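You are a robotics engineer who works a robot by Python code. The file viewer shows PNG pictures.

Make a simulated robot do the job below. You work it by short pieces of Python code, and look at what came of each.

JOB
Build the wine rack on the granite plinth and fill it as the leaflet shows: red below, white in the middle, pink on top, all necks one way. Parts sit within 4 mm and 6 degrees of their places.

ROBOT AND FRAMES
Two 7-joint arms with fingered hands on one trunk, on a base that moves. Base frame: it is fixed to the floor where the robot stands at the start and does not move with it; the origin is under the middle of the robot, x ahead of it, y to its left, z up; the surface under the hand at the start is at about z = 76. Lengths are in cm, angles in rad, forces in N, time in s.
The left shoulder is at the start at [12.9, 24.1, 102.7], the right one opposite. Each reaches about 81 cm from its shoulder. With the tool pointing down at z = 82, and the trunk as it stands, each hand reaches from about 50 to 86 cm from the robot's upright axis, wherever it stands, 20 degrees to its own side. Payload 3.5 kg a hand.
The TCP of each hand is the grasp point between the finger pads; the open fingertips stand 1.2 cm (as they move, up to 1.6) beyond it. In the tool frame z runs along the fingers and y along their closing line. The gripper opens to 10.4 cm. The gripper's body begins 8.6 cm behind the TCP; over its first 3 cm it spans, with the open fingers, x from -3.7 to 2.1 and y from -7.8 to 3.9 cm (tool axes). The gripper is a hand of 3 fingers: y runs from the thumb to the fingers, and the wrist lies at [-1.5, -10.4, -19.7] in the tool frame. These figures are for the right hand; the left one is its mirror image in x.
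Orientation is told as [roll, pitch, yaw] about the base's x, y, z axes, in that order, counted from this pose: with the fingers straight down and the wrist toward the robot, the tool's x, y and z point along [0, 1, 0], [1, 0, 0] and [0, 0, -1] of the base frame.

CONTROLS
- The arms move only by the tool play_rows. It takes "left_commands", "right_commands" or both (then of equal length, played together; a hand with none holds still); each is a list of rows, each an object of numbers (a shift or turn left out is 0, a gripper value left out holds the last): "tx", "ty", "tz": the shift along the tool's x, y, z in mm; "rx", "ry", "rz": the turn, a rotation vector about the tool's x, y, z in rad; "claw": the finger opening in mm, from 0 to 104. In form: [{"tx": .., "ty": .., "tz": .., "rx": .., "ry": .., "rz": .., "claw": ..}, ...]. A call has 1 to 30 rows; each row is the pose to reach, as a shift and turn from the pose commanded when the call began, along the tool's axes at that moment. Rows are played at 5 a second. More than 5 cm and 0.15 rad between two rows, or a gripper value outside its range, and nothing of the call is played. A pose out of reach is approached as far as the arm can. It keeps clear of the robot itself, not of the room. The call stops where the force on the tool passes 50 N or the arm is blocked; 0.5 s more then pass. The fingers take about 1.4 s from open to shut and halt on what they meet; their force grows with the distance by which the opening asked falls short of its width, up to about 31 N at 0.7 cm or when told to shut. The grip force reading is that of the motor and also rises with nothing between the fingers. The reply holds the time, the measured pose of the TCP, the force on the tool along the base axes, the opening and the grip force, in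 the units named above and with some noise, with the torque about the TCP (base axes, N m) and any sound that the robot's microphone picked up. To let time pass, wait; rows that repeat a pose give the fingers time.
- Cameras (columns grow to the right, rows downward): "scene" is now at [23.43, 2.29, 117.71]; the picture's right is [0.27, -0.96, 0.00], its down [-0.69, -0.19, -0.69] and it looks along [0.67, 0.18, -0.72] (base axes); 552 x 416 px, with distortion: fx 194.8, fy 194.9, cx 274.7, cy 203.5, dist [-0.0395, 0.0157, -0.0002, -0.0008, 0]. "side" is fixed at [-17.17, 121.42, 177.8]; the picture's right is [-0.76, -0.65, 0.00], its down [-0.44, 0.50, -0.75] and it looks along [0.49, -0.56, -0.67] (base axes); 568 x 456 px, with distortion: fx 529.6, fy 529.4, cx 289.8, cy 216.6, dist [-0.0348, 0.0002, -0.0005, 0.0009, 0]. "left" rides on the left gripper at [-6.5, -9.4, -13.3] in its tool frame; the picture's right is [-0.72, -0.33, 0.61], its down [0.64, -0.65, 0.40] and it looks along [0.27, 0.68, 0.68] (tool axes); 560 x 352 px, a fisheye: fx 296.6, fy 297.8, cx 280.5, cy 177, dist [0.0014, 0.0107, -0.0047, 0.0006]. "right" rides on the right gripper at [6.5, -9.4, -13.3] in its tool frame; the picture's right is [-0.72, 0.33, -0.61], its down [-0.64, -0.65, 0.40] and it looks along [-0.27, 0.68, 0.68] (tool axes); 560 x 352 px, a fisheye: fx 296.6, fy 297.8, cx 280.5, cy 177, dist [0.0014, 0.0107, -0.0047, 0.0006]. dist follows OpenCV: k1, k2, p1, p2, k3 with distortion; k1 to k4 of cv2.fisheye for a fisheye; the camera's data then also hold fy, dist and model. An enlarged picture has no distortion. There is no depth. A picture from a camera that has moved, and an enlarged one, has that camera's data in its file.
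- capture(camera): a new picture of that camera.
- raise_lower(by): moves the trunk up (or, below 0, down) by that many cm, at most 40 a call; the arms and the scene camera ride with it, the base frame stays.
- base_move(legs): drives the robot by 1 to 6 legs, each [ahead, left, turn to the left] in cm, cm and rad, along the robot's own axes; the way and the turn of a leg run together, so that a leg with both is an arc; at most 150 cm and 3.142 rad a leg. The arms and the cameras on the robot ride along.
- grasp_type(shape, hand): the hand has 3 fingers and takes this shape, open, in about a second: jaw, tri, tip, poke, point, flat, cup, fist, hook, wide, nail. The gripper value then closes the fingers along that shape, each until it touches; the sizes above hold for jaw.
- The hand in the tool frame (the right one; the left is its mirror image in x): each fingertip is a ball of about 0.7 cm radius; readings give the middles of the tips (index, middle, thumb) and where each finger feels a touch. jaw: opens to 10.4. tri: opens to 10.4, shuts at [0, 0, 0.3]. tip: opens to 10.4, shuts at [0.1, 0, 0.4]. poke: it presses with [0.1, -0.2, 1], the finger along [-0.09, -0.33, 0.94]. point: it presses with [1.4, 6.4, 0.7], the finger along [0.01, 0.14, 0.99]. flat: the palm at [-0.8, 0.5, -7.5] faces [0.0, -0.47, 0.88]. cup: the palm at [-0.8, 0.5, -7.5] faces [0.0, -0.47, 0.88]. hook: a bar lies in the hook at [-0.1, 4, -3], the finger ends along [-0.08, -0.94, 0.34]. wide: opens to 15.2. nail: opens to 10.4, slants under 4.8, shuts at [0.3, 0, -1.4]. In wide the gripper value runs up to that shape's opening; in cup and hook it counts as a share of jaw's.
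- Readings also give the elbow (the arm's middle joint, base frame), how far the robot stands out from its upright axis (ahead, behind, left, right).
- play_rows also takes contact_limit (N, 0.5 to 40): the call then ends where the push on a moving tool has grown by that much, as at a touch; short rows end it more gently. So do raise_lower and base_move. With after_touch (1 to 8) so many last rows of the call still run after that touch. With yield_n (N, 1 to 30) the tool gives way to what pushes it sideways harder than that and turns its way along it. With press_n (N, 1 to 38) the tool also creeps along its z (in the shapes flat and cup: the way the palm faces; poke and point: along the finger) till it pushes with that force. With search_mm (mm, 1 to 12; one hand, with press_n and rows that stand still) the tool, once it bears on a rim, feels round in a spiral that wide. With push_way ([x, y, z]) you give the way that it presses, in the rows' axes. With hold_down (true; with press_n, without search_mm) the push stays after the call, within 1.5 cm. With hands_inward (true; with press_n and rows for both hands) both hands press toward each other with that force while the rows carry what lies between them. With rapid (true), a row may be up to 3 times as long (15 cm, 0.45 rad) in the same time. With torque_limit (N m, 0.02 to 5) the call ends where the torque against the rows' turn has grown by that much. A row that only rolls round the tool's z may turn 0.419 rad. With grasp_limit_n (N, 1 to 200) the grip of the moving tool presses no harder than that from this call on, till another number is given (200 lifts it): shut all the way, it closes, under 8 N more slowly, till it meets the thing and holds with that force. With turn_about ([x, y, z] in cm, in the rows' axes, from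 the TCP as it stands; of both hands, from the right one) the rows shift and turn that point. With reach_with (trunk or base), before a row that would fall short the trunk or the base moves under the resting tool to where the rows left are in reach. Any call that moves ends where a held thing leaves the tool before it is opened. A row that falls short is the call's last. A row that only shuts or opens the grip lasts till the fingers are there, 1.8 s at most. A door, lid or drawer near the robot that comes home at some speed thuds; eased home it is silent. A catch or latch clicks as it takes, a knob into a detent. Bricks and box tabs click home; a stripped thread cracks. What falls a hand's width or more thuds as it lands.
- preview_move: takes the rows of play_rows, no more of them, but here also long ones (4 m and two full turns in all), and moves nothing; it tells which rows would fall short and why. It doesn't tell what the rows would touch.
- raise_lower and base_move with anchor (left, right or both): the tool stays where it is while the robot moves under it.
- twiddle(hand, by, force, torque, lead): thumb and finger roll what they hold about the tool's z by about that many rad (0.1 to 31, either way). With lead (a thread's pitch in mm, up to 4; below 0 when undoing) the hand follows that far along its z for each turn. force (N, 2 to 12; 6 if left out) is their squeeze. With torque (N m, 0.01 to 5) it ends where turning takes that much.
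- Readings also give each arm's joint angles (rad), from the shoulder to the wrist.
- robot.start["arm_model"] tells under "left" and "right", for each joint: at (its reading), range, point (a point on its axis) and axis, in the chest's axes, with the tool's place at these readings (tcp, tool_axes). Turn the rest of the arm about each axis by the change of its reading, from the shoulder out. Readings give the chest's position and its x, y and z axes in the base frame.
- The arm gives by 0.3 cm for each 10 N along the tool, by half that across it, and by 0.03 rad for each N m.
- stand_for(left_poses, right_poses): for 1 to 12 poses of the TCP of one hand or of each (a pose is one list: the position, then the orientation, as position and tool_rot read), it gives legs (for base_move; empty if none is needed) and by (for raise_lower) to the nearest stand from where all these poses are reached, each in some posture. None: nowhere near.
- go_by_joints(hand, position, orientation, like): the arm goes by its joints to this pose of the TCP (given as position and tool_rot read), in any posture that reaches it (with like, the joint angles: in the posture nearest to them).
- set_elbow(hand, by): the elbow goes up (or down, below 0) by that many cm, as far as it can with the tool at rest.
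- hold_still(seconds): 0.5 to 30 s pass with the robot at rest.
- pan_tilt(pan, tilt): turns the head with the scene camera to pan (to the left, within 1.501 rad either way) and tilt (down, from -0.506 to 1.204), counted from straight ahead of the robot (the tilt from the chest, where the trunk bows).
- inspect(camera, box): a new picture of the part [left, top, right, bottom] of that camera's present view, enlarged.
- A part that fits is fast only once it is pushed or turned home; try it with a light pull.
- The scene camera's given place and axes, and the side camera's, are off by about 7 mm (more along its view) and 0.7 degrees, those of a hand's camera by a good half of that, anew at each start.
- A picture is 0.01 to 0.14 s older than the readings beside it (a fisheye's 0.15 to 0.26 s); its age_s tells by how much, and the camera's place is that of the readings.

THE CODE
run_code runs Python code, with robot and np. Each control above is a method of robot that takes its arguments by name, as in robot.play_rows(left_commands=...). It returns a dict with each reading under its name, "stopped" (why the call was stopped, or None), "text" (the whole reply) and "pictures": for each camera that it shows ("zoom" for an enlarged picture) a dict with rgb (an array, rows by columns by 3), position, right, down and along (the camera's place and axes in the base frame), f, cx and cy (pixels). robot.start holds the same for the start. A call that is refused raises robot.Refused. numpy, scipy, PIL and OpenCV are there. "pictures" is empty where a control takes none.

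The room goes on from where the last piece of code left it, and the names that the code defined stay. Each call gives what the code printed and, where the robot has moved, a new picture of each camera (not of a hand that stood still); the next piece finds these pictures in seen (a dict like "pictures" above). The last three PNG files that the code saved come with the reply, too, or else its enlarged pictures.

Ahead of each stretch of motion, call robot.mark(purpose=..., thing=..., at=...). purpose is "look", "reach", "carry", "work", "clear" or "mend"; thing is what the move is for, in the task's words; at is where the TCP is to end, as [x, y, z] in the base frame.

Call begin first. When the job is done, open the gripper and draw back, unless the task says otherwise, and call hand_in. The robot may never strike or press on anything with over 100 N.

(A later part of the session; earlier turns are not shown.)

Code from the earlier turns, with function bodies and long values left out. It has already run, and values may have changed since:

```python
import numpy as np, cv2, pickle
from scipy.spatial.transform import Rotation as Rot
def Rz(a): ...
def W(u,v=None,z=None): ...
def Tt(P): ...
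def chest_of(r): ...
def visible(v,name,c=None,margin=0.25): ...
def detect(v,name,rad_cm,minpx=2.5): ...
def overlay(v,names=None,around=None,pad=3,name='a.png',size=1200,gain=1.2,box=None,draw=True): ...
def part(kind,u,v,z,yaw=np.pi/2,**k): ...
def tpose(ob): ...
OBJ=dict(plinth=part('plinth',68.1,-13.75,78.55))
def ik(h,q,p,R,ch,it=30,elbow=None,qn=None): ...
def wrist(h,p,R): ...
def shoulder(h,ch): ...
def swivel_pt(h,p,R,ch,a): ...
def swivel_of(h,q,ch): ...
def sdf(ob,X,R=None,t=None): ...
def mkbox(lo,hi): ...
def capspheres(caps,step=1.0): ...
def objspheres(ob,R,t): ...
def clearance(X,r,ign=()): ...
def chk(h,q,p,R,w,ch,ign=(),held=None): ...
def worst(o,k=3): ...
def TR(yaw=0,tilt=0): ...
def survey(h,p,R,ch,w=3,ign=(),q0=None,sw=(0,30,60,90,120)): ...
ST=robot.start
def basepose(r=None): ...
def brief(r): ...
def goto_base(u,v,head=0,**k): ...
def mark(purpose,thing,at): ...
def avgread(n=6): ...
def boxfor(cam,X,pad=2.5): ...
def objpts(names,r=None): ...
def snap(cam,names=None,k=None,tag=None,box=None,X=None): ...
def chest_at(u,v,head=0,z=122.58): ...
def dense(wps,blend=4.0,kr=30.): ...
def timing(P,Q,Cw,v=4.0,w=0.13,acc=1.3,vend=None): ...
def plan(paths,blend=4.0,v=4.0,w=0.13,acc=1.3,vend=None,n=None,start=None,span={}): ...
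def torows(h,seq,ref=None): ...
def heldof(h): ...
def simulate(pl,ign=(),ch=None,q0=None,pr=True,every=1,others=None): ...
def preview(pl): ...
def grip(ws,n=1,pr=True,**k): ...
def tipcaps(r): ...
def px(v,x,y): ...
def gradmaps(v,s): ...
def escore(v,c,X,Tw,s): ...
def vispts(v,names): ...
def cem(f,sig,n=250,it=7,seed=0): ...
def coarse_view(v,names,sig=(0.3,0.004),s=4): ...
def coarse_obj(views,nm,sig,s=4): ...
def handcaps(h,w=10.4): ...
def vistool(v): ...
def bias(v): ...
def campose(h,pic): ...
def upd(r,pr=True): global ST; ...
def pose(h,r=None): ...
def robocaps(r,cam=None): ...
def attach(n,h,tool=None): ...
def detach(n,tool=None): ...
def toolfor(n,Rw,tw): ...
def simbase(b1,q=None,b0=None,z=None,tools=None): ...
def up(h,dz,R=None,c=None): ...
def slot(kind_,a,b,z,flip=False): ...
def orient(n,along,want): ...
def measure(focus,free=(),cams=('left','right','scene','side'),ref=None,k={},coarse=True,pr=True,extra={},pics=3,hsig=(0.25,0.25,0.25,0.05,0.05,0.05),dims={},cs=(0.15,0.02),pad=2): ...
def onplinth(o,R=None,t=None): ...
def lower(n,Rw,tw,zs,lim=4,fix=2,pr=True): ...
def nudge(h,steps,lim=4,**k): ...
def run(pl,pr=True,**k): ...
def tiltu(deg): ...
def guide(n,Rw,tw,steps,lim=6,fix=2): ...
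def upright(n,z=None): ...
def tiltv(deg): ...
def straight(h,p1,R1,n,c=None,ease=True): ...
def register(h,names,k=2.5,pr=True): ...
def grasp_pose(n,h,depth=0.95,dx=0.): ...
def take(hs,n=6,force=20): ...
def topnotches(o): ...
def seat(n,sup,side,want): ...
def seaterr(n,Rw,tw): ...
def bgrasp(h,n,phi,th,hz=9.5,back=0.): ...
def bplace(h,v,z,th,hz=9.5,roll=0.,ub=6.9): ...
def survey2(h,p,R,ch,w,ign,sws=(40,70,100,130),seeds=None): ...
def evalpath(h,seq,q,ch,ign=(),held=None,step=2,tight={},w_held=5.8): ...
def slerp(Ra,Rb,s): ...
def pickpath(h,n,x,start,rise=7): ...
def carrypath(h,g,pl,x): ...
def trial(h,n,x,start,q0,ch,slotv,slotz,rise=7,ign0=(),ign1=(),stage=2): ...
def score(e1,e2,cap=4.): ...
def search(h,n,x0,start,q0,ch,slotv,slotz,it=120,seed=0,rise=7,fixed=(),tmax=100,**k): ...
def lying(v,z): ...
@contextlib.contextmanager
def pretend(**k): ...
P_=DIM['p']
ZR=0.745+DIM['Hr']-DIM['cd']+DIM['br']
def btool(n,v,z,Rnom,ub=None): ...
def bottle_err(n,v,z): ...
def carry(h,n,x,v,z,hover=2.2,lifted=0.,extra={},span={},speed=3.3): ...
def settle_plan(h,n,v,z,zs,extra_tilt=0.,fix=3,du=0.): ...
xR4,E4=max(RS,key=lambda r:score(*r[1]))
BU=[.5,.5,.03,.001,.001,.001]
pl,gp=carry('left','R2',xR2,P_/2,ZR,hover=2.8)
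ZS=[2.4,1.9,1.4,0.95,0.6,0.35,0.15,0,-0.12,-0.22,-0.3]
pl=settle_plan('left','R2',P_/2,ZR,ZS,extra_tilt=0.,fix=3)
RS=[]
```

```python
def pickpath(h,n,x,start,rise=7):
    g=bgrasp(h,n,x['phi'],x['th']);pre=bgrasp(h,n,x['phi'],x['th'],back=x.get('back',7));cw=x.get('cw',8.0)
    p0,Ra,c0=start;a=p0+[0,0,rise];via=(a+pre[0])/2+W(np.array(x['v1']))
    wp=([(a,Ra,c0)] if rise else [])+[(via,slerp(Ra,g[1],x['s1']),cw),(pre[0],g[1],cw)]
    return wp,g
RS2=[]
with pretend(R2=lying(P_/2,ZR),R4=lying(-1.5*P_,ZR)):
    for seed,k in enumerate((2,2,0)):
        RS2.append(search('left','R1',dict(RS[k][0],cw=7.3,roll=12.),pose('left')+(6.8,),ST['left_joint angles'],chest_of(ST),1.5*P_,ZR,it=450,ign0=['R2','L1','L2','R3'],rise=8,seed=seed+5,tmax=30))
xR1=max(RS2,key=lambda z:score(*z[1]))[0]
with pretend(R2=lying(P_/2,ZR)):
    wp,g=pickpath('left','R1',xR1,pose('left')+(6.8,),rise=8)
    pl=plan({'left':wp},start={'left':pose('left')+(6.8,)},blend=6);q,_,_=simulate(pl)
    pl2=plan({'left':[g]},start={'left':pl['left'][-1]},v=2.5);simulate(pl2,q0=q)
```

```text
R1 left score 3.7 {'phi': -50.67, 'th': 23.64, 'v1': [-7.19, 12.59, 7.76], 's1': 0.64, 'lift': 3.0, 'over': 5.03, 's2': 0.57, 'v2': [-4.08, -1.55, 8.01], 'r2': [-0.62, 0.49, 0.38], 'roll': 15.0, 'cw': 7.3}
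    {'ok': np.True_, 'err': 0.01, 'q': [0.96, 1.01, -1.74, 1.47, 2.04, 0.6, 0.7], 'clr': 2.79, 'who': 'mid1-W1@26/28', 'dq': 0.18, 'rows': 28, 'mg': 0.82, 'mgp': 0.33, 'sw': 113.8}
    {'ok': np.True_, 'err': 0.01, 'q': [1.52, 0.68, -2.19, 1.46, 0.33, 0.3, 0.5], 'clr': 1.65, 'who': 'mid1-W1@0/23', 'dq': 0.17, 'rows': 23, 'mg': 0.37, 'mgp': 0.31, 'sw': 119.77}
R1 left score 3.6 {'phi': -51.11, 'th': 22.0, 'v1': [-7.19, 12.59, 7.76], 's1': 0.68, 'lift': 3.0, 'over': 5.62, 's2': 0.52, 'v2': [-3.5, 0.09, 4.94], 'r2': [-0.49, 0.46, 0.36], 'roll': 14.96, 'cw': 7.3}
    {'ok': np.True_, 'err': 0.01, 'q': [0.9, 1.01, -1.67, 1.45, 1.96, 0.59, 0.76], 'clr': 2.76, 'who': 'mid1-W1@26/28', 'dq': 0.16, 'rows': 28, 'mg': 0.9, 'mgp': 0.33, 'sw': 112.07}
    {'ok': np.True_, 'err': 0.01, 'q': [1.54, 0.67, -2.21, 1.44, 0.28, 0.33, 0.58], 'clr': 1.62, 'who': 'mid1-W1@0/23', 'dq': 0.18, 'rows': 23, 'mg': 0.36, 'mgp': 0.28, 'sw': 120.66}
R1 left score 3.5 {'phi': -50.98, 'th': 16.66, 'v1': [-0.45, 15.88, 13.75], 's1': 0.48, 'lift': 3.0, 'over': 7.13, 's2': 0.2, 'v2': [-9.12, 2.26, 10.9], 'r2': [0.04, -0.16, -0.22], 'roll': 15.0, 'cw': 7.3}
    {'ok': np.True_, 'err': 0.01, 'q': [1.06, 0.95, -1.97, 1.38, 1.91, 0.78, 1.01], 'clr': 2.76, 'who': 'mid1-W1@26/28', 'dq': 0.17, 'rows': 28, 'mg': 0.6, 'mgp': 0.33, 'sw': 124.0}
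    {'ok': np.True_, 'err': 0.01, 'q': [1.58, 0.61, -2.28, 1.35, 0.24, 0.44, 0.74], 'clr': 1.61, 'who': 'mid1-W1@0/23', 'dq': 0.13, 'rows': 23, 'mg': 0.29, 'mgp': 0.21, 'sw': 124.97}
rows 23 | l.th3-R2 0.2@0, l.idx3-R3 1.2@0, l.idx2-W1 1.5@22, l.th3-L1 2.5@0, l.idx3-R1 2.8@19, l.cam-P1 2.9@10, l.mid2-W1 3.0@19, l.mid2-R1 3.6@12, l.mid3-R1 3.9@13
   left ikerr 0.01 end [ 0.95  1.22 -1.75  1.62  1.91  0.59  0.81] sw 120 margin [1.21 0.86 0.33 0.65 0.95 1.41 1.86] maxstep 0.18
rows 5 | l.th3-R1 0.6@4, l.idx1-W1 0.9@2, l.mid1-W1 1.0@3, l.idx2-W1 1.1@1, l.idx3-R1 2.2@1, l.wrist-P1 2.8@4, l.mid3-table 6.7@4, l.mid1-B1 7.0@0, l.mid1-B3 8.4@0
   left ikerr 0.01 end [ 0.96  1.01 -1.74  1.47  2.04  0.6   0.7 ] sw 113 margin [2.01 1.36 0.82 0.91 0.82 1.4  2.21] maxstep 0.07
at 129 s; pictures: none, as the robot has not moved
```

```python
pl=settle_plan('left','R2',P_/2,ZR,[0.03,-0.08,-0.12],fix=2)
p0,Ra=pose('left');print([Tt(s[0]-p0).round(2) for s in pl['left']],np.degrees(Tt(Rot.from_matrix(pl['left'][-1][1]@Ra.T).as_rotvec())))
r=run(pl,contact_limit=7)
detach('R2')
mark('clear','red bottle',pose('left')[0]+[0,0,8])
grip({'left':6.7})
VS=measure(['R2'],free=['R2'],cams=('left','scene','side'),cs=(0.2,0.02),extra={'R2':(.3,.3,.3,.03,.03,.03)},pics=2)
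bottle_err('R2',P_/2,ZR)
```

```text
[array([-0.02,  0.06, -0.07]), array([-0.04,  0.11, -0.18]), array([-0.04,  0.11, -0.22])] [0.    0.09  1.232]
t=130.0 stopped=None base [ 14.088 -13.572  -0.006] chest [ 17.297 -13.631 124.14 ]
  left [66.53 -9.77 85.06] [ 17.1 -13.9 -89.7] w 4.4 gf 31.1 F [ 0.2  0.2 -1.8] sw 117 el [ 47.  21. 118.] [ 1.53  0.46 -2.16  1.37 -0.    0.25  1.02]
  right [ 85.63 -45.9   84.73] [ 58.8   0.2 -45.1] w 4.39 gf 31.0 F [0.6 0.4 0.5] sw 71 el [ 41. -50. 107.] [ 0.96  0.48 -1.06  0.61  0.37  0.    1.95]
   miss left [-0.17 -0.11  0.29] [-1.2 -2.2  1.8]
t=132.3 stopped=None base [ 14.088 -13.572  -0.006] chest [ 17.287 -13.628 124.14 ]
  left [66.63 -9.81 84.97] [ 17.  -13.9 -89.9] w 6.73 gf 0.0 F [-0.4 -0.5  0.4] sw 117 el [ 47.  21. 118.] [ 1.54  0.46 -2.16  1.37 -0.    0.25  1.02]
  right [ 85.63 -45.9   84.73] [ 58.8   0.1 -45.1] w 4.39 gf 31.3 F [ 0.3 -0.2  1.3] sw 71 el [ 41. -50. 107.] [ 0.96  0.48 -1.06  0.61  0.37  0.    1.95]
   tips left [[-0.57, 3.98, 0.42], [1.14, 4.13, 0.41], [-0.05, -4.18, 0.32]] []
left@132 plinth:33/33 0.20 L1:111/111 0.20 L2:69/69 0.09 W2:34/34 0.16 R2:79/82 0.09 R3:68/71 0.15 P2:19/19 0.20
scene@132 plinth:19/19 0.17 L1:30/32 0.25 R2:96/97 0.29 R3:35/37 0.33
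side@132 plinth:42/42 0.25 F1:5/5 0.69 L1:47/47 0.22 L2:80/83 0.20 R2:96/96 0.20 R3:36/36 0.10
  vis-read left [0.09 0.1  0.02] [-1.6  1.3  2.8]
  R2 u,v,z [7.178 4.264 6.326] axis [-1.     0.002  0.005] sd [0.015 0.043 0.039 0.029 0.008 0.002]
  bottle error at rear rail [0.08 0.01 0.07] front rail [0.08 0.03 0.12]
at 132 s; pictures: scene, left, side, a.png, b.png
```

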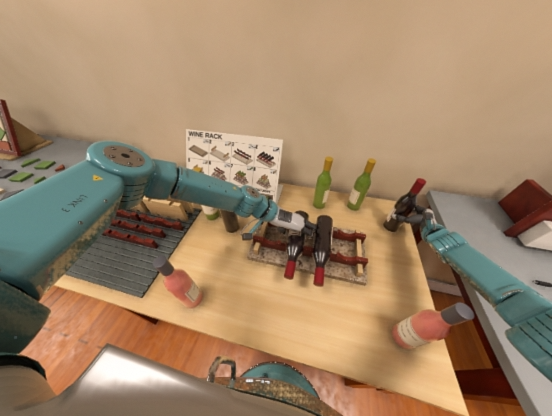

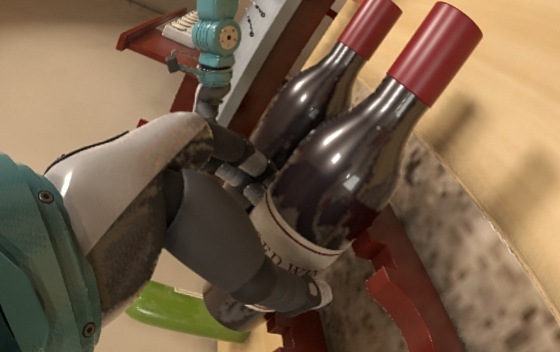

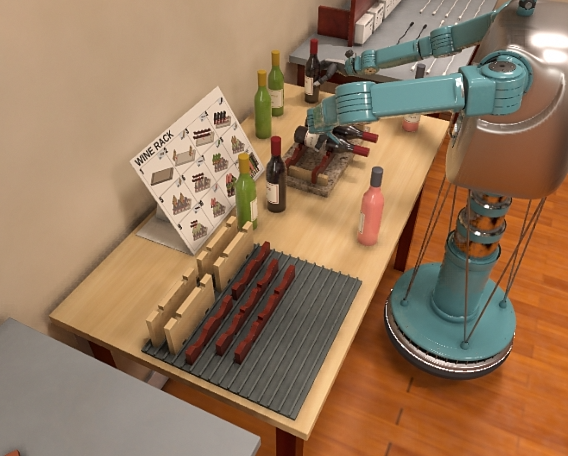

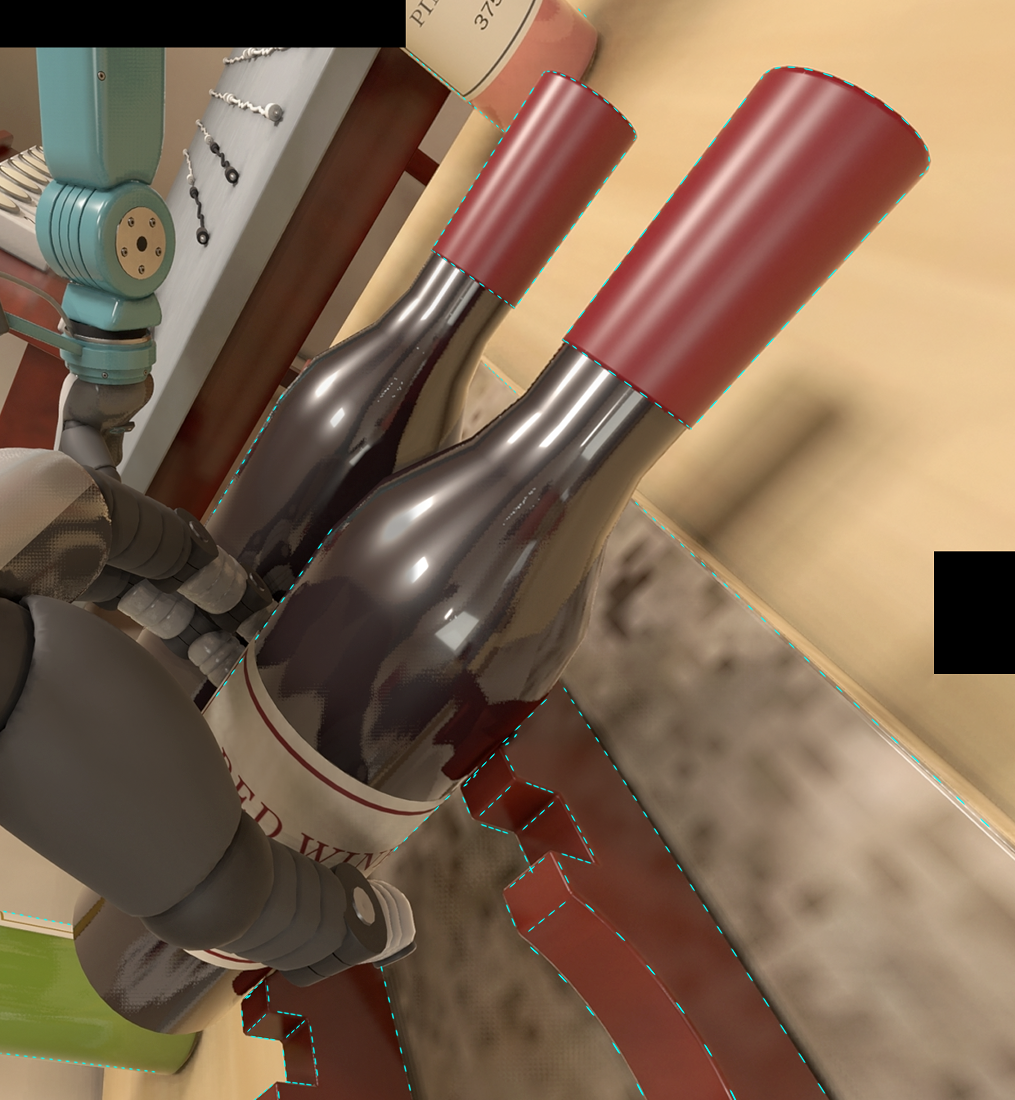

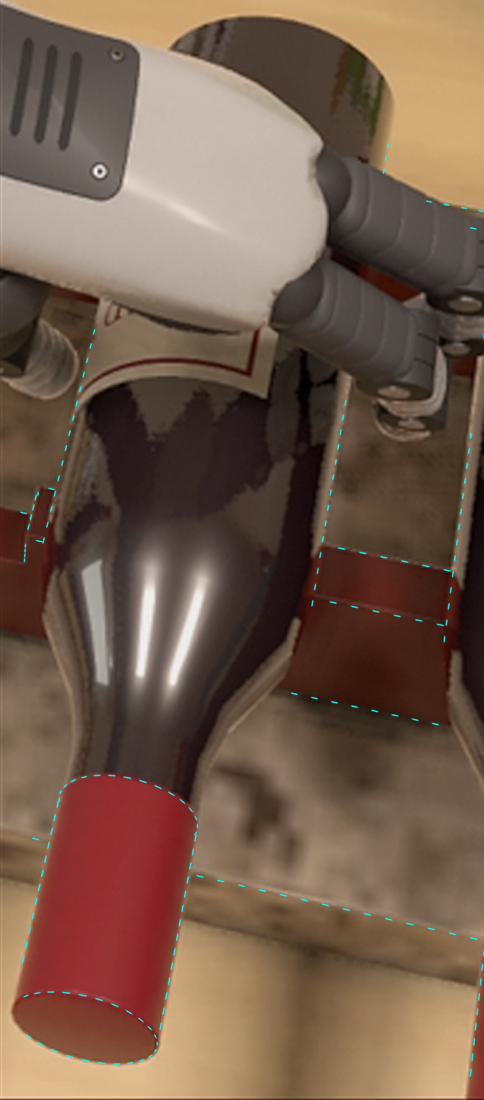

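```python
def outway(R,d):
    z=Tt(-R[:,2]);z[0]=0;return W(z/np.linalg.norm(z)*d)
def pickpath(h,n,x,start,rise=7):
    g=bgrasp(h,n,x['phi'],x['th']);pre=bgrasp(h,n,x['phi'],x['th'],back=x.get('back',7));cw=x.get('cw',8.0)
    p0,Ra,c0=start;a=p0+outway(Ra,rise);via=(a+pre[0])/2+W(np.array(x['v1']))
    wp=([(a,Ra,c0)] if rise else [])+[(via,slerp(Ra,g[1],x['s1']),cw),(pre[0]+g[1][:,1]*x.get('side',0),g[1],cw)]
    return wp,g
xR1['side']=-1.0
wp,gL=pickpath('left','R1',xR1,pose('left')+(6.7,),rise=8)
pl,gp=carry('right','R4',xR4,-1.5*P_,ZR,hover=2.8,extra={'left':wp},span={'left':(0,0.95),'right':(0.0,1)})
q,mn,er=simulate(pl);preview(pl);print(xR4)
```

```text
rows 29 | l.th3-R2 0.3@0, r.load-table 0.8@0, l.idx3-R3 1.3@0, r.load-L1 2.0@28, r.load-L2 2.0@28, r.idx3-R3 2.1@28, l.th3-L1 2.3@0, l.idx2-W1 2.4@27, r.elbow-P2 2.6@0
   right ikerr 0.01 end [ 1.57  0.74 -2.13  1.64 -0.39  0.05  1.09] sw 114 margin [1.24 0.9  0.36 0.6  2.47 1.85 1.05] maxstep 0.15
   left ikerr 0.01 end [ 1.    1.23 -1.82  1.66  1.95  0.63  0.78] sw 122 margin [1.21 0.87 0.32 0.67 0.91 1.37 1.88] maxstep 0.18
preview: every row is in reach
left fingertips at the last pose, as now bent (base frame): [[59.4, 40.9, 87.7], [58.9, 41.4, 86.1], [54.5, 34.4, 87.2]]
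right fingertips at the last pose, as now bent (base frame): [[70.2, -4.6, 87.3], [71.6, -4.3, 88.2], [72.4, -10.8, 86.7]]
{'phi': np.float64(44.98224028899216), 'th': np.float64(31.21016334621687), 'v1': array([-0.39 , -6.997, 15.31 ]), 's1': np.float64(0.7679860736513734), 'lift': np.float64(3.464328712648126), 'over': np.float64(7.134666333021098), 's2': 0.5, 'v2': array([-3.371, -1.66 , 13.143]), 'r2': [0, 0, 0.0], 'roll': np.float64(8.38574806350227)}
at 132 s; pictures: scene, side
```

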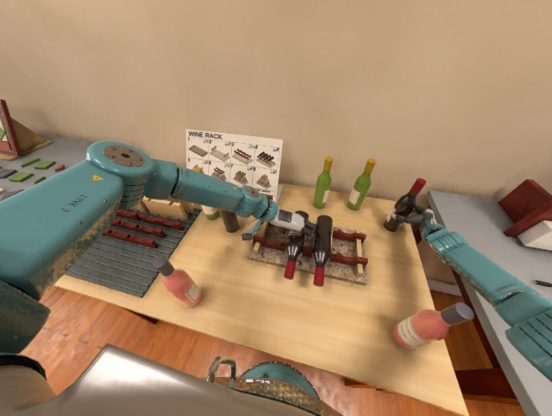

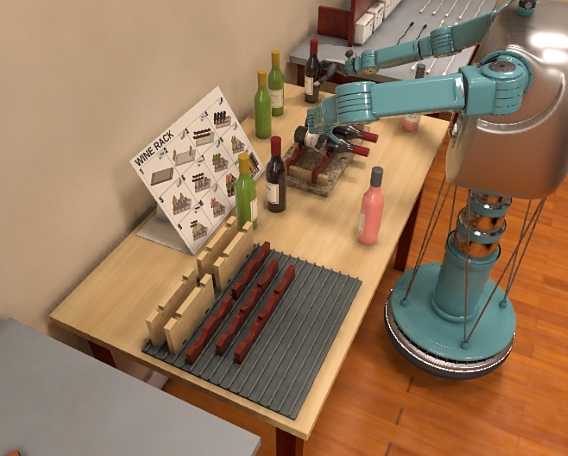

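```python
print(sorted([(round(d[0],1),k,d[1]) for k,d in mn.items()])[:22])
for ro in (8.4,12,15):
    x=dict(xR4,roll=ro);pl_,gp_=carry('right','R4',x,-1.5*P_,ZR,hover=0.)
    q_,mn_,_=simulate(pl_,ign=('L1','L2','table'))
```

```text
[(np.float64(0.3), ('l.th3', 'R2'), 0), (np.float64(0.8), ('r.load', 'table'), 0), (np.float64(1.3), ('l.idx3', 'R3'), 0), (np.float64(2.0), ('r.load', 'L1'), 28), (np.float64(2.0), ('r.load', 'L2'), 28), (np.float64(2.1), ('r.idx3', 'R3'), 28), (np.float64(2.3), ('l.th3', 'L1'), 0), (np.float64(2.4), ('l.idx2', 'W1'), 27), (np.float64(2.6), ('r.elbow', 'P2'), 0), (np.float64(2.8), ('l.idx3', 'R1'), 22), (np.float64(2.9), ('l.cam', 'P1'), 12), (np.float64(3.1), ('r.load', 'R3'), 28), (np.float64(3.4), ('l.mid2', 'R1'), 14), (np.float64(3.7), ('l.mid2', 'W1'), 22), (np.float64(3.8), ('r.th3', 'L1'), 28), (np.float64(4.0), ('l.mid3', 'R1'), 15), (np.float64(4.1), ('r.load', 'F1'), 28), (np.float64(4.4), ('l.mid1', 'R1'), 12), (np.float64(4.6), ('l.th3', 'L2'), 0), (np.float64(4.6), ('r.cam', 'P2'), 21), (np.float64(4.6), ('r.th3', 'F1'), 28), (np.float64(4.8), ('l.idx3', 'R2'), 3)]
rows 29 | r.idx2-R3 1.1@28, r.idx3-R3 1.6@26, r.th3-F1 1.8@28, r.load-F1 1.9@28, r.elbow-P2 2.6@0, r.load-R3 2.7@28, r.load-plinth 3.4@28, r.fore-P2 3.6@28, r.cam-P2 4.6@20
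   right ikerr 0.01 end [ 1.44  0.73 -2.04  1.57 -0.42  0.07  1.04] sw 111 margin [1.25 0.9  0.36 0.6  2.44 1.85 1.05] maxstep 0.16
rows 29 | r.idx2-R3 1.2@28, r.idx3-R3 1.4@27, r.th3-F1 1.6@28, r.load-F1 1.9@28, r.elbow-P2 2.6@0, r.load-R3 2.7@28, r.fore-P2 2.8@28, r.load-plinth 3.4@28, r.cam-P2 4.3@20
   right ikerr 0.01 end [ 1.32  0.77 -1.89  1.54 -0.48  0.14  1.04] sw 104 margin [1.36 0.9  0.5  0.6  2.38 1.86 1.05] maxstep 0.16
rows 29 | r.th3-F1 1.4@28, r.idx3-R3 1.4@28, r.load-F1 1.9@28, r.fore-P2 2.3@28, r.elbow-P2 2.6@0, r.load-R3 2.7@28, r.load-plinth 3.4@28, r.cam-P2 4.2@20, r.th3-plinth 4.4@28
   right ikerr 0.01 end [ 1.22  0.79 -1.75  1.52 -0.51  0.2   1.02] sw 99 margin [1.48 0.9  0.63 0.6  2.35 1.8  1.05] maxstep 0.16
at 132 s; pictures: none, as the robot has not moved
```

```python
xR4['roll']=10.
pl,gp=carry('right','R4',xR4,-1.5*P_,ZR,hover=2.8,extra={'left':wp},span={'left':(0,0.97),'right':(0.0,1)})
mark('carry','red bottle',gp[0])
r=run(pl)
HS=(.4,.4,.4,.08,.08,.08)
VS=measure(['R4','L1','L2'],cams=('right','scene','side'),cs=(0.3,0.05),hsig=HS)
bottle_err('R4',-1.5*P_,ZR)
print(ST['right_fingertips'],ST.get('right_touch'))
```

```text
t=138.2 stopped=None base [ 14.088 -13.572  -0.006] chest [ 17.345 -13.645 124.14 ]
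  left [65.09 21.06 87.26] [-66.4   0.1  39.2] w 7.23 gf 0.0 F [-0.3 -0.   0.1] sw 122 el [ 30.  38. 115.] [ 0.99  1.23 -1.81  1.65  1.94  0.63  0.79]
  right [ 66.43 -26.95  87.42] [-31.   -9.9  89.5] w 4.21 gf 31.3 F [ 0.5 -0.5 -7. ] sw 112 el [ 42. -57. 119.] [ 1.53  0.76 -2.09  1.64 -0.32  0.07  1.  ]
   miss right [-0.18 -0.07 -0.09] [-1.6  4.3 -1.7]
   miss left [ 0.11 -0.01 -0.19] [-2.3  1.1 -2.9]
right@138 plinth:110/113 0.28 F1:66/66 0.21 L1:97/97 0.36 L2:86/88 0.12 M2:187/214 0.45 S1:142/145 0.34 S2:129/134 0.36 B1:59/59 0.39 B2:21/21 0.25 B3:10/10 0.17 W1:32/33 0.65 W2:8/8 1.07 W3:4/6 0.74 R1:45/54 0.27 R2:62/68 0.46 R3:36/37 0.22 R4:69/70 0.22
scene@138 plinth:184/186 0.28 F1:19/19 0.11 F2:81/82 0.25 L1:236/245 0.25 L2:196/213 0.20 R2:130/138 0.38 R3:135/138 0.36 R4:101/104 0.41
side@138 plinth:128/134 0.18 F1:53/54 0.18 F2:59/60 0.23 L1:164/167 0.23 L2:138/150 0.23 W3:21/21 0.64 R1:52/52 0.27 R2:129/130 0.24 R3:105/105 0.29 R4:121/126 0.40 P1:15/15 0.15
  vis-read right [0.05 0.   0.12] [-2.3 -0.7  1.6]
  R4 u,v,z [  6.953 -13.117   8.824] axis [-1.     0.015  0.011] sd [0.013 0.021 0.02  0.077 0.021 0.002]
  in-hand change R4 [ 0.1  -0.32  0.16] [11.12  0.29 -5.73]
  bottle error at rear rail [-0.15 -0.32  2.59] front rail [-0.15 -0.17  2.69]
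[[0.57, 2.94, 0.33], [-1.09, 3.01, 0.46], [0.14, -3.61, 0.24]] [[0.59, 2.62, 0.33], [-0.98, 2.6, 0.48], [0.13, -3.11, 0.31]]
at 138 s; pictures: scene, right, left, side, a.png, b.png, c.png
```

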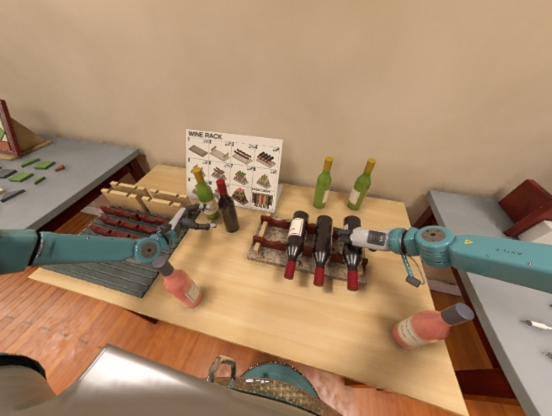

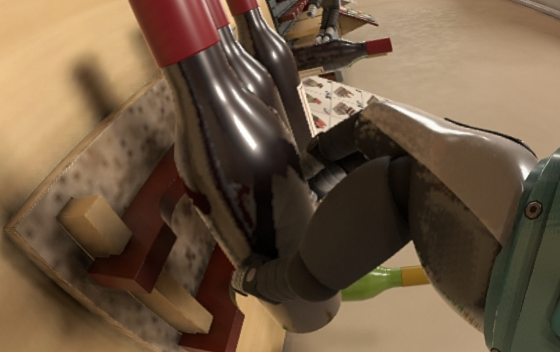

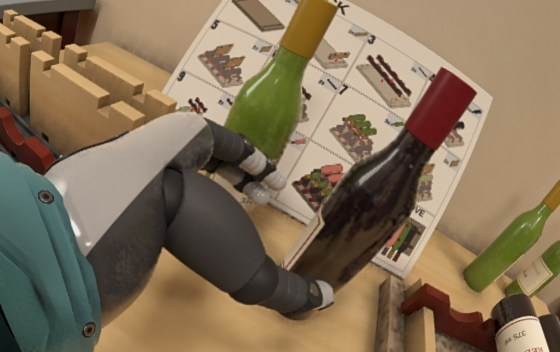

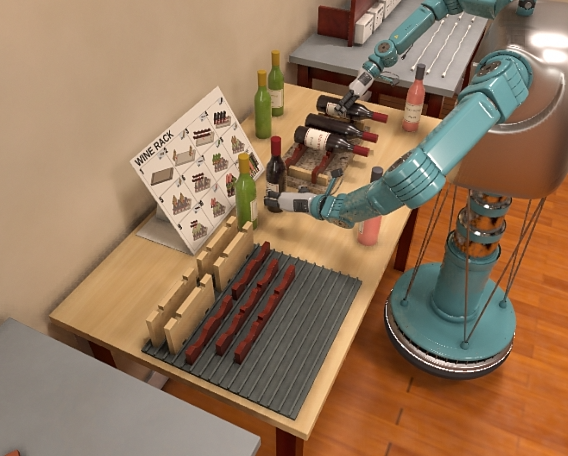

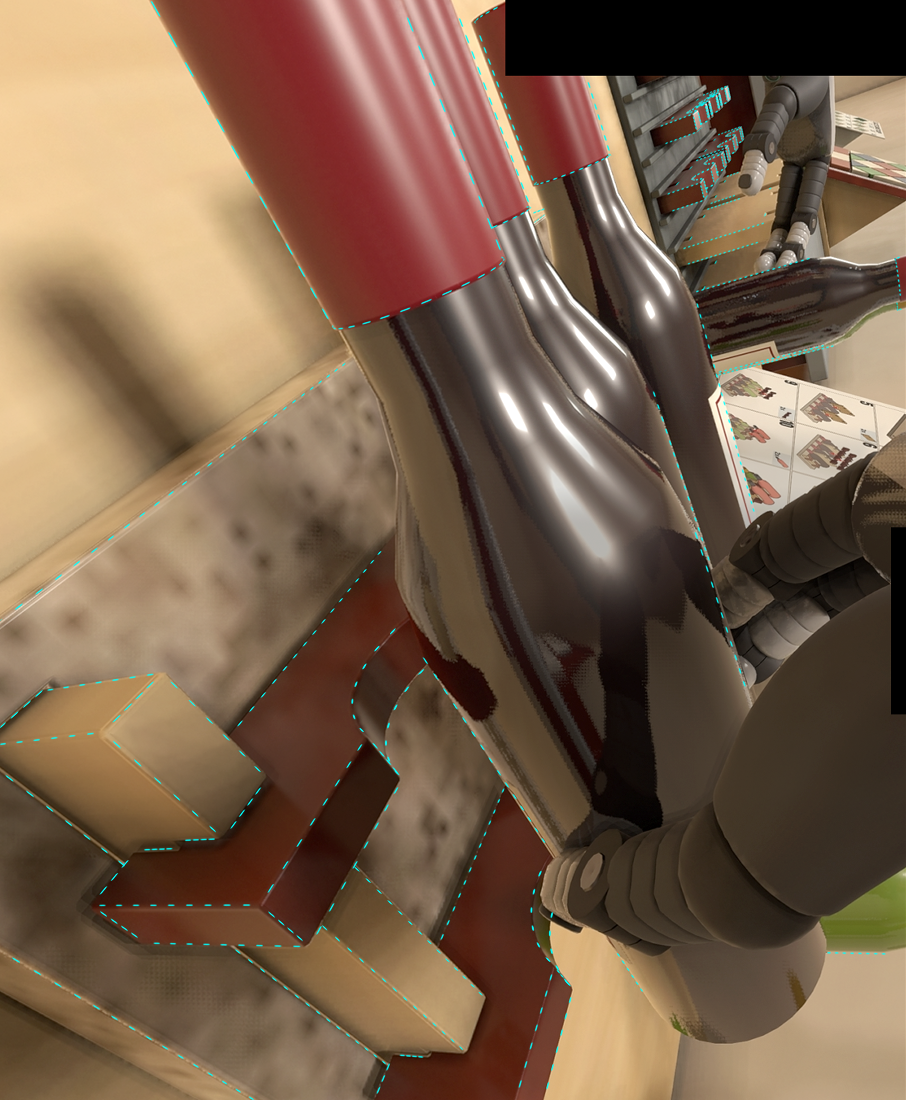

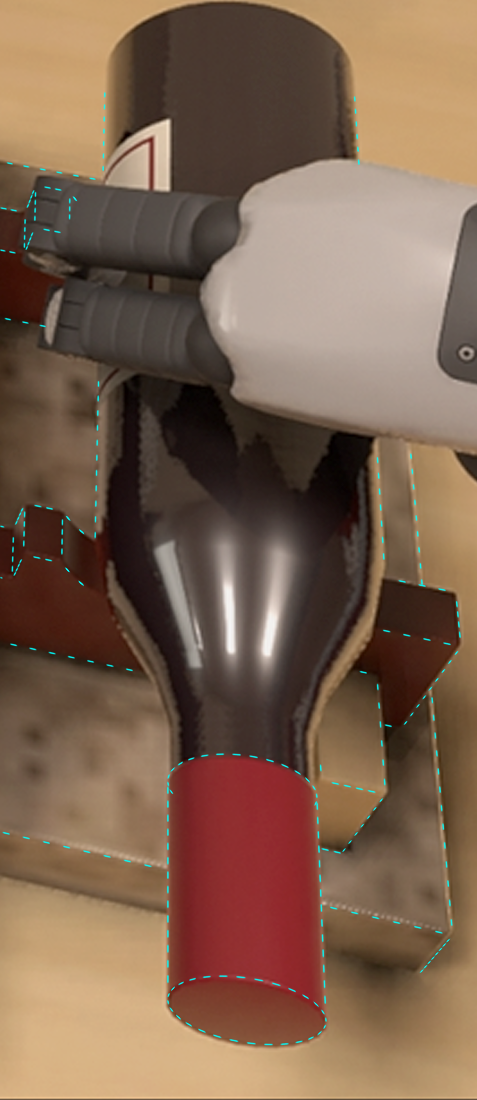

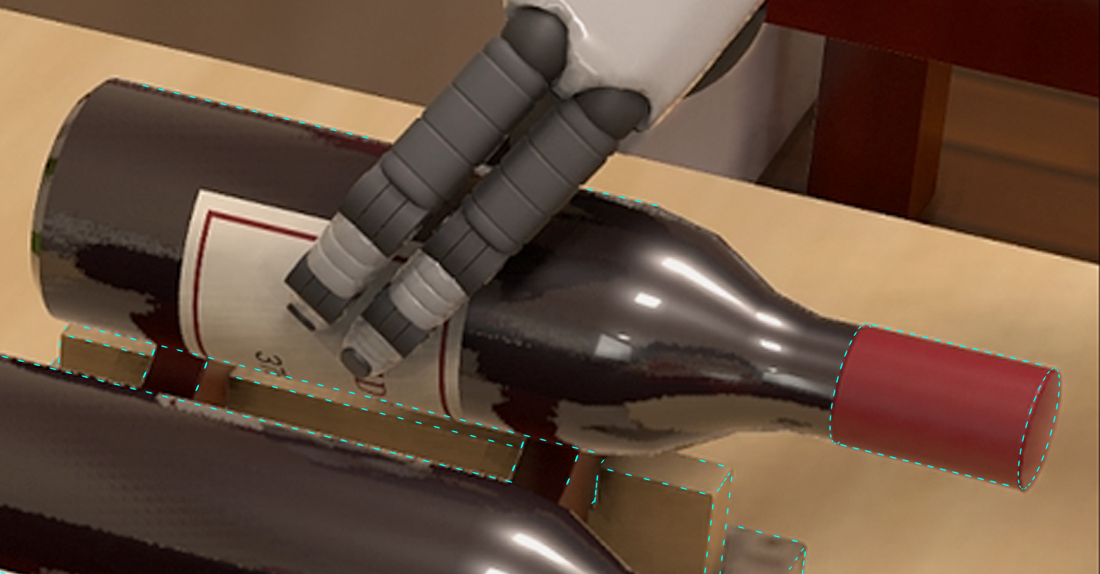

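```python
VS=measure(['R1','W1'],free=['R1','W1'],cams=('left','scene','side'),extra={'R1':BU,'W1':BU},cs=(0.3,0.001),pics=2)
print(tpose(OBJ['R1']).round(2),tpose(OBJ['W1']).round(2))
gL=bgrasp('left','R1',xR1['phi'],xR1['th'])
pl=plan({'left':[(gL[0]-gL[1][:,1]*0.0,gL[1],7.3)]},n=7,v=2.5);simulate(pl);
```

```text
left@138 plinth:61/62 0.14 F2:33/37 0.27 L2:148/149 0.16 B3:8/8 0.21 W1:71/72 0.08 W2:44/44 0.51 R1:105/108 0.11
scene@138 W1:95/95 0.29 R1:131/139 0.23
side@138 plinth:20/20 0.06 L2:32/32 0.20 B1:63/64 0.26 B3:16/17 0.13 W1:137/138 0.27 R1:107/111 0.17
  vis-read left [-0.19 -0.08 -0.18] [-2.2  3.   0.5]
  R1 u,v,z [ 1.907 30.554 -2.101] axis [-0.002 -0.001  1.   ] sd [0.025 0.018 0.014 0.001 0.001 0.001]
  W1 u,v,z [ 5.784 41.121 -2.116] axis [-0.001  0.001  1.   ] sd [0.024 0.022 0.015 0.001 0.001 0.001]
[ 70.02  16.52  76.04   0.11  -0.11 -16.1 ] [ 73.9   27.08  76.02  -0.01  -0.08 -16.1 ]
rows 7 | l.th3-R1 0.6@6, l.idx3-R1 0.6@4, l.mid1-W1 1.1@5, l.idx1-W1 1.3@3, l.idx2-W1 1.8@2, l.wrist-P1 2.8@4, l.mid3-table 6.8@6, l.mid1-B1 7.5@0, l.palm-B1 8.5@3
   left ikerr 0.01 end [ 1.    1.01 -1.79  1.47  2.05  0.62  0.72] sw 115 margin [1.97 1.36 0.76 0.87 0.81 1.38 2.21] maxstep 0.05
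at 138 s; pictures: a.png, b.png
```

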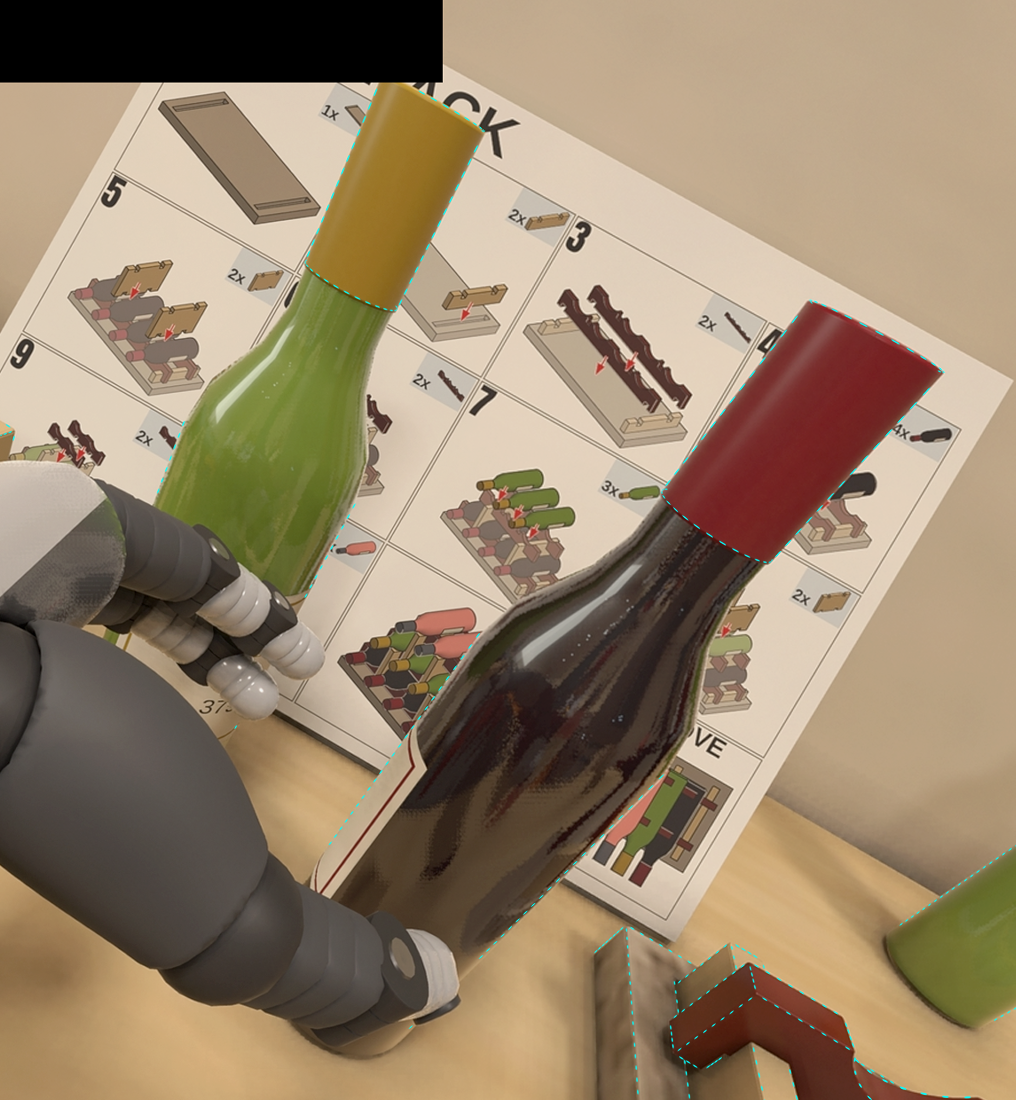

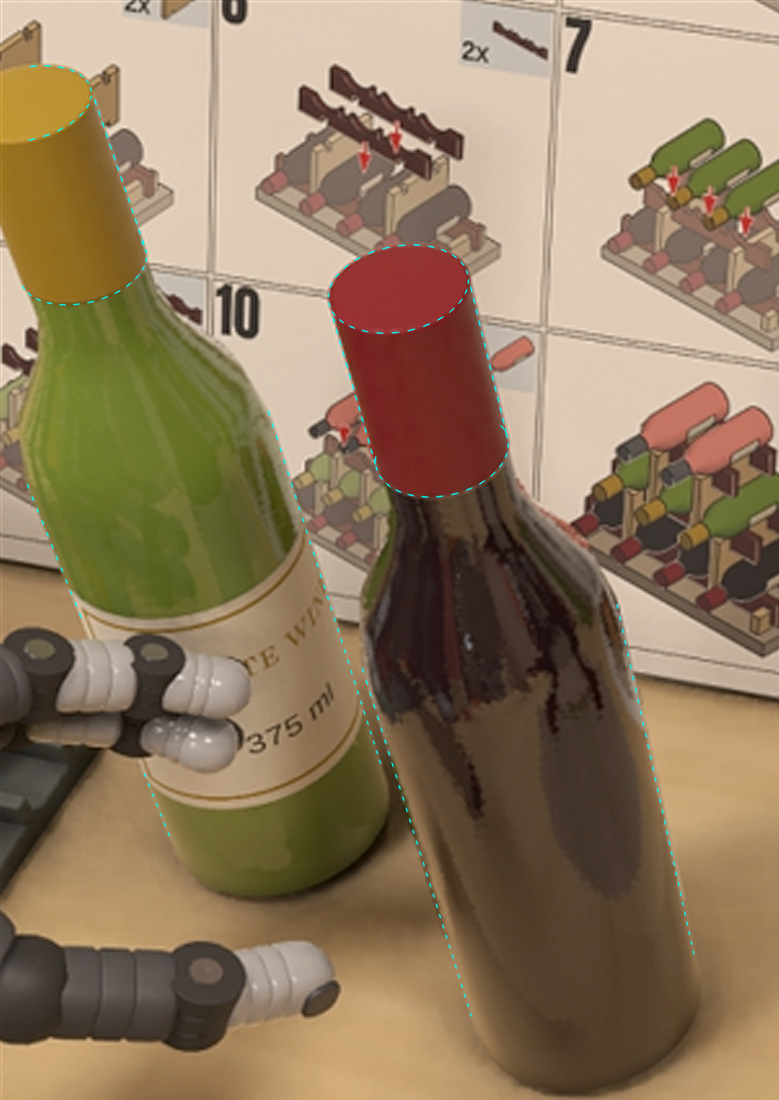

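```python
def soften(n,v,z,f=0.5):
    """trust only part of the measured yaw of a held bottle (its glass edges are hard to see)"""
    o=OBJ[n];p,R=pose(o['hand']);Rw=R@o['R'];tw=p+R@o['t'];T=lying(v,z);a=np.arctan2(np.cross(Rw[:,2],T['R'][:,2])[2],Rw[:,2]@T['R'][:,2]);piv=tw+Rw[:,2]*17
    Q=Rz(a*(1-f));o['R']=R.T@Q@Rw;o['t']=R.T@(piv+Q@(tw-piv)-p)
soften('R4',-1.5*P_,ZR,0.5);bottle_err('R4',-1.5*P_,ZR)
ZS=[2.2,1.8,1.4,1.0,0.65,0.4,0.2,0.05,-0.1,-0.22,-0.32]
pl=settle_plan('right','R4',-1.5*P_,ZR,ZS,fix=3)
pL=plan({'left':[(gL[0],gL[1],7.3)]},n=7,v=2.5)['left'];pl['left']=pL+[pL[-1]]*(len(ZS)-7)
simulate(pl,ign=('L1','L2'))
mark('carry','red bottle',pl['right'][-1][0])
r=run(pl,contact_limit=6.5)
VS=measure(['R4','L1','L2'],cams=('right','scene','side'),cs=(0.2,0.02),hsig=(.3,.3,.3,.05,.05,.05),pics=2)
bottle_err('R4',-1.5*P_,ZR)
```

```text
bottle error at rear rail [-0.15 -0.2   2.59] front rail [-0.14 -0.13  2.69]
rows 11 | l.th3-R1 0.6@6, l.idx3-R1 0.6@4, r.idx2-R3 1.0@10, l.mid1-W1 1.1@5, l.idx1-W1 1.3@3, r.idx3-R3 1.4@4, r.th3-F1 1.6@10, r.load-F1 1.7@10, l.idx2-W1 1.8@2
   right ikerr 0.01 end [ 1.4   0.74 -1.99  1.56 -0.35  0.1   0.94] sw 108 margin [1.45 1.15 0.49 0.88 2.51 1.91 2.01] maxstep 0.02
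   left ikerr 0.01 end [ 1.    1.01 -1.79  1.47  2.05  0.62  0.72] sw 115 margin [1.97 1.36 0.76 0.87 0.81 1.38 2.21] maxstep 0.05
t=142.6 stopped=stopped in row 11 (right hand): the force on the tool changed by as much as was asked; the commanded pose now lies on the row's line, as far along as the tool got base [ 14.088 -13.572  -0.006] chest [ 17.328 -13.63  124.14 ]
  left [69.7  16.8  84.79] [-66.2  -0.2  39.4] w 7.23 gf 0.1 F [-0.8  0.2 -0.3] sw 114 el [ 34.  34. 112.] [ 0.99  1.02 -1.77  1.48  2.05  0.61  0.7 ]
  right [ 66.6  -26.77  84.91] [-31.9 -10.1  90.1] w 4.24 gf 30.8 F [ 1.   0.9 -4.6] sw 108 el [ 41. -57. 117.] [ 1.4   0.75 -1.99  1.57 -0.35  0.09  0.94]
   miss right [-0.01  0.02  0.34] [ 5.8 -3.3 -1.4]
   miss left [-0.14  0.02  0.1 ] [ 4.9 -0.4  1. ]
right@143 plinth:86/86 0.18 F1:64/64 0.21 L1:52/57 0.32 L2:52/52 0.24 M2:84/103 0.39 S1:129/133 0.34 S2:122/133 0.37 B1:14/14 0.37 B2:31/31 0.36 W1:13/13 0.80 W2:8/8 0.15 R1:23/25 0.47 R2:33/35 0.34 R3:41/43 0.22 R4:59/59 0.16
scene@143 plinth:186/188 0.24 F1:36/36 0.27 F2:82/82 0.20 L1:233/239 0.29 L2:199/212 0.20 R2:132/138 0.46 R3:133/138 0.36 R4:106/106 0.26
side@143 plinth:109/111 0.28 F1:6/6 0.40 F2:53/55 0.24 L1:76/84 0.33 L2:134/142 0.25 W3:13/13 0.76 R1:45/47 0.24 R2:128/130 0.27 R3:102/102 0.24 R4:93/93 0.16
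  vis-read right [-0.1  -0.02 -0.01] [-1.7  0.6  0.3]
  R4 u,v,z [  7.046 -12.756   6.329] axis [-1.    -0.008  0.005] sd [0.013 0.026 0.025 0.048 0.014 0.001]
  in-hand change R4 [-0.06  0.03  0.01] [-2.44  0.51  1.02]
  bottle error at rear rail [-0.05 -0.01  0.08] front rail [-0.05 -0.08  0.12]
at 143 s; pictures: scene, right, left, side, a.png, b.png
```

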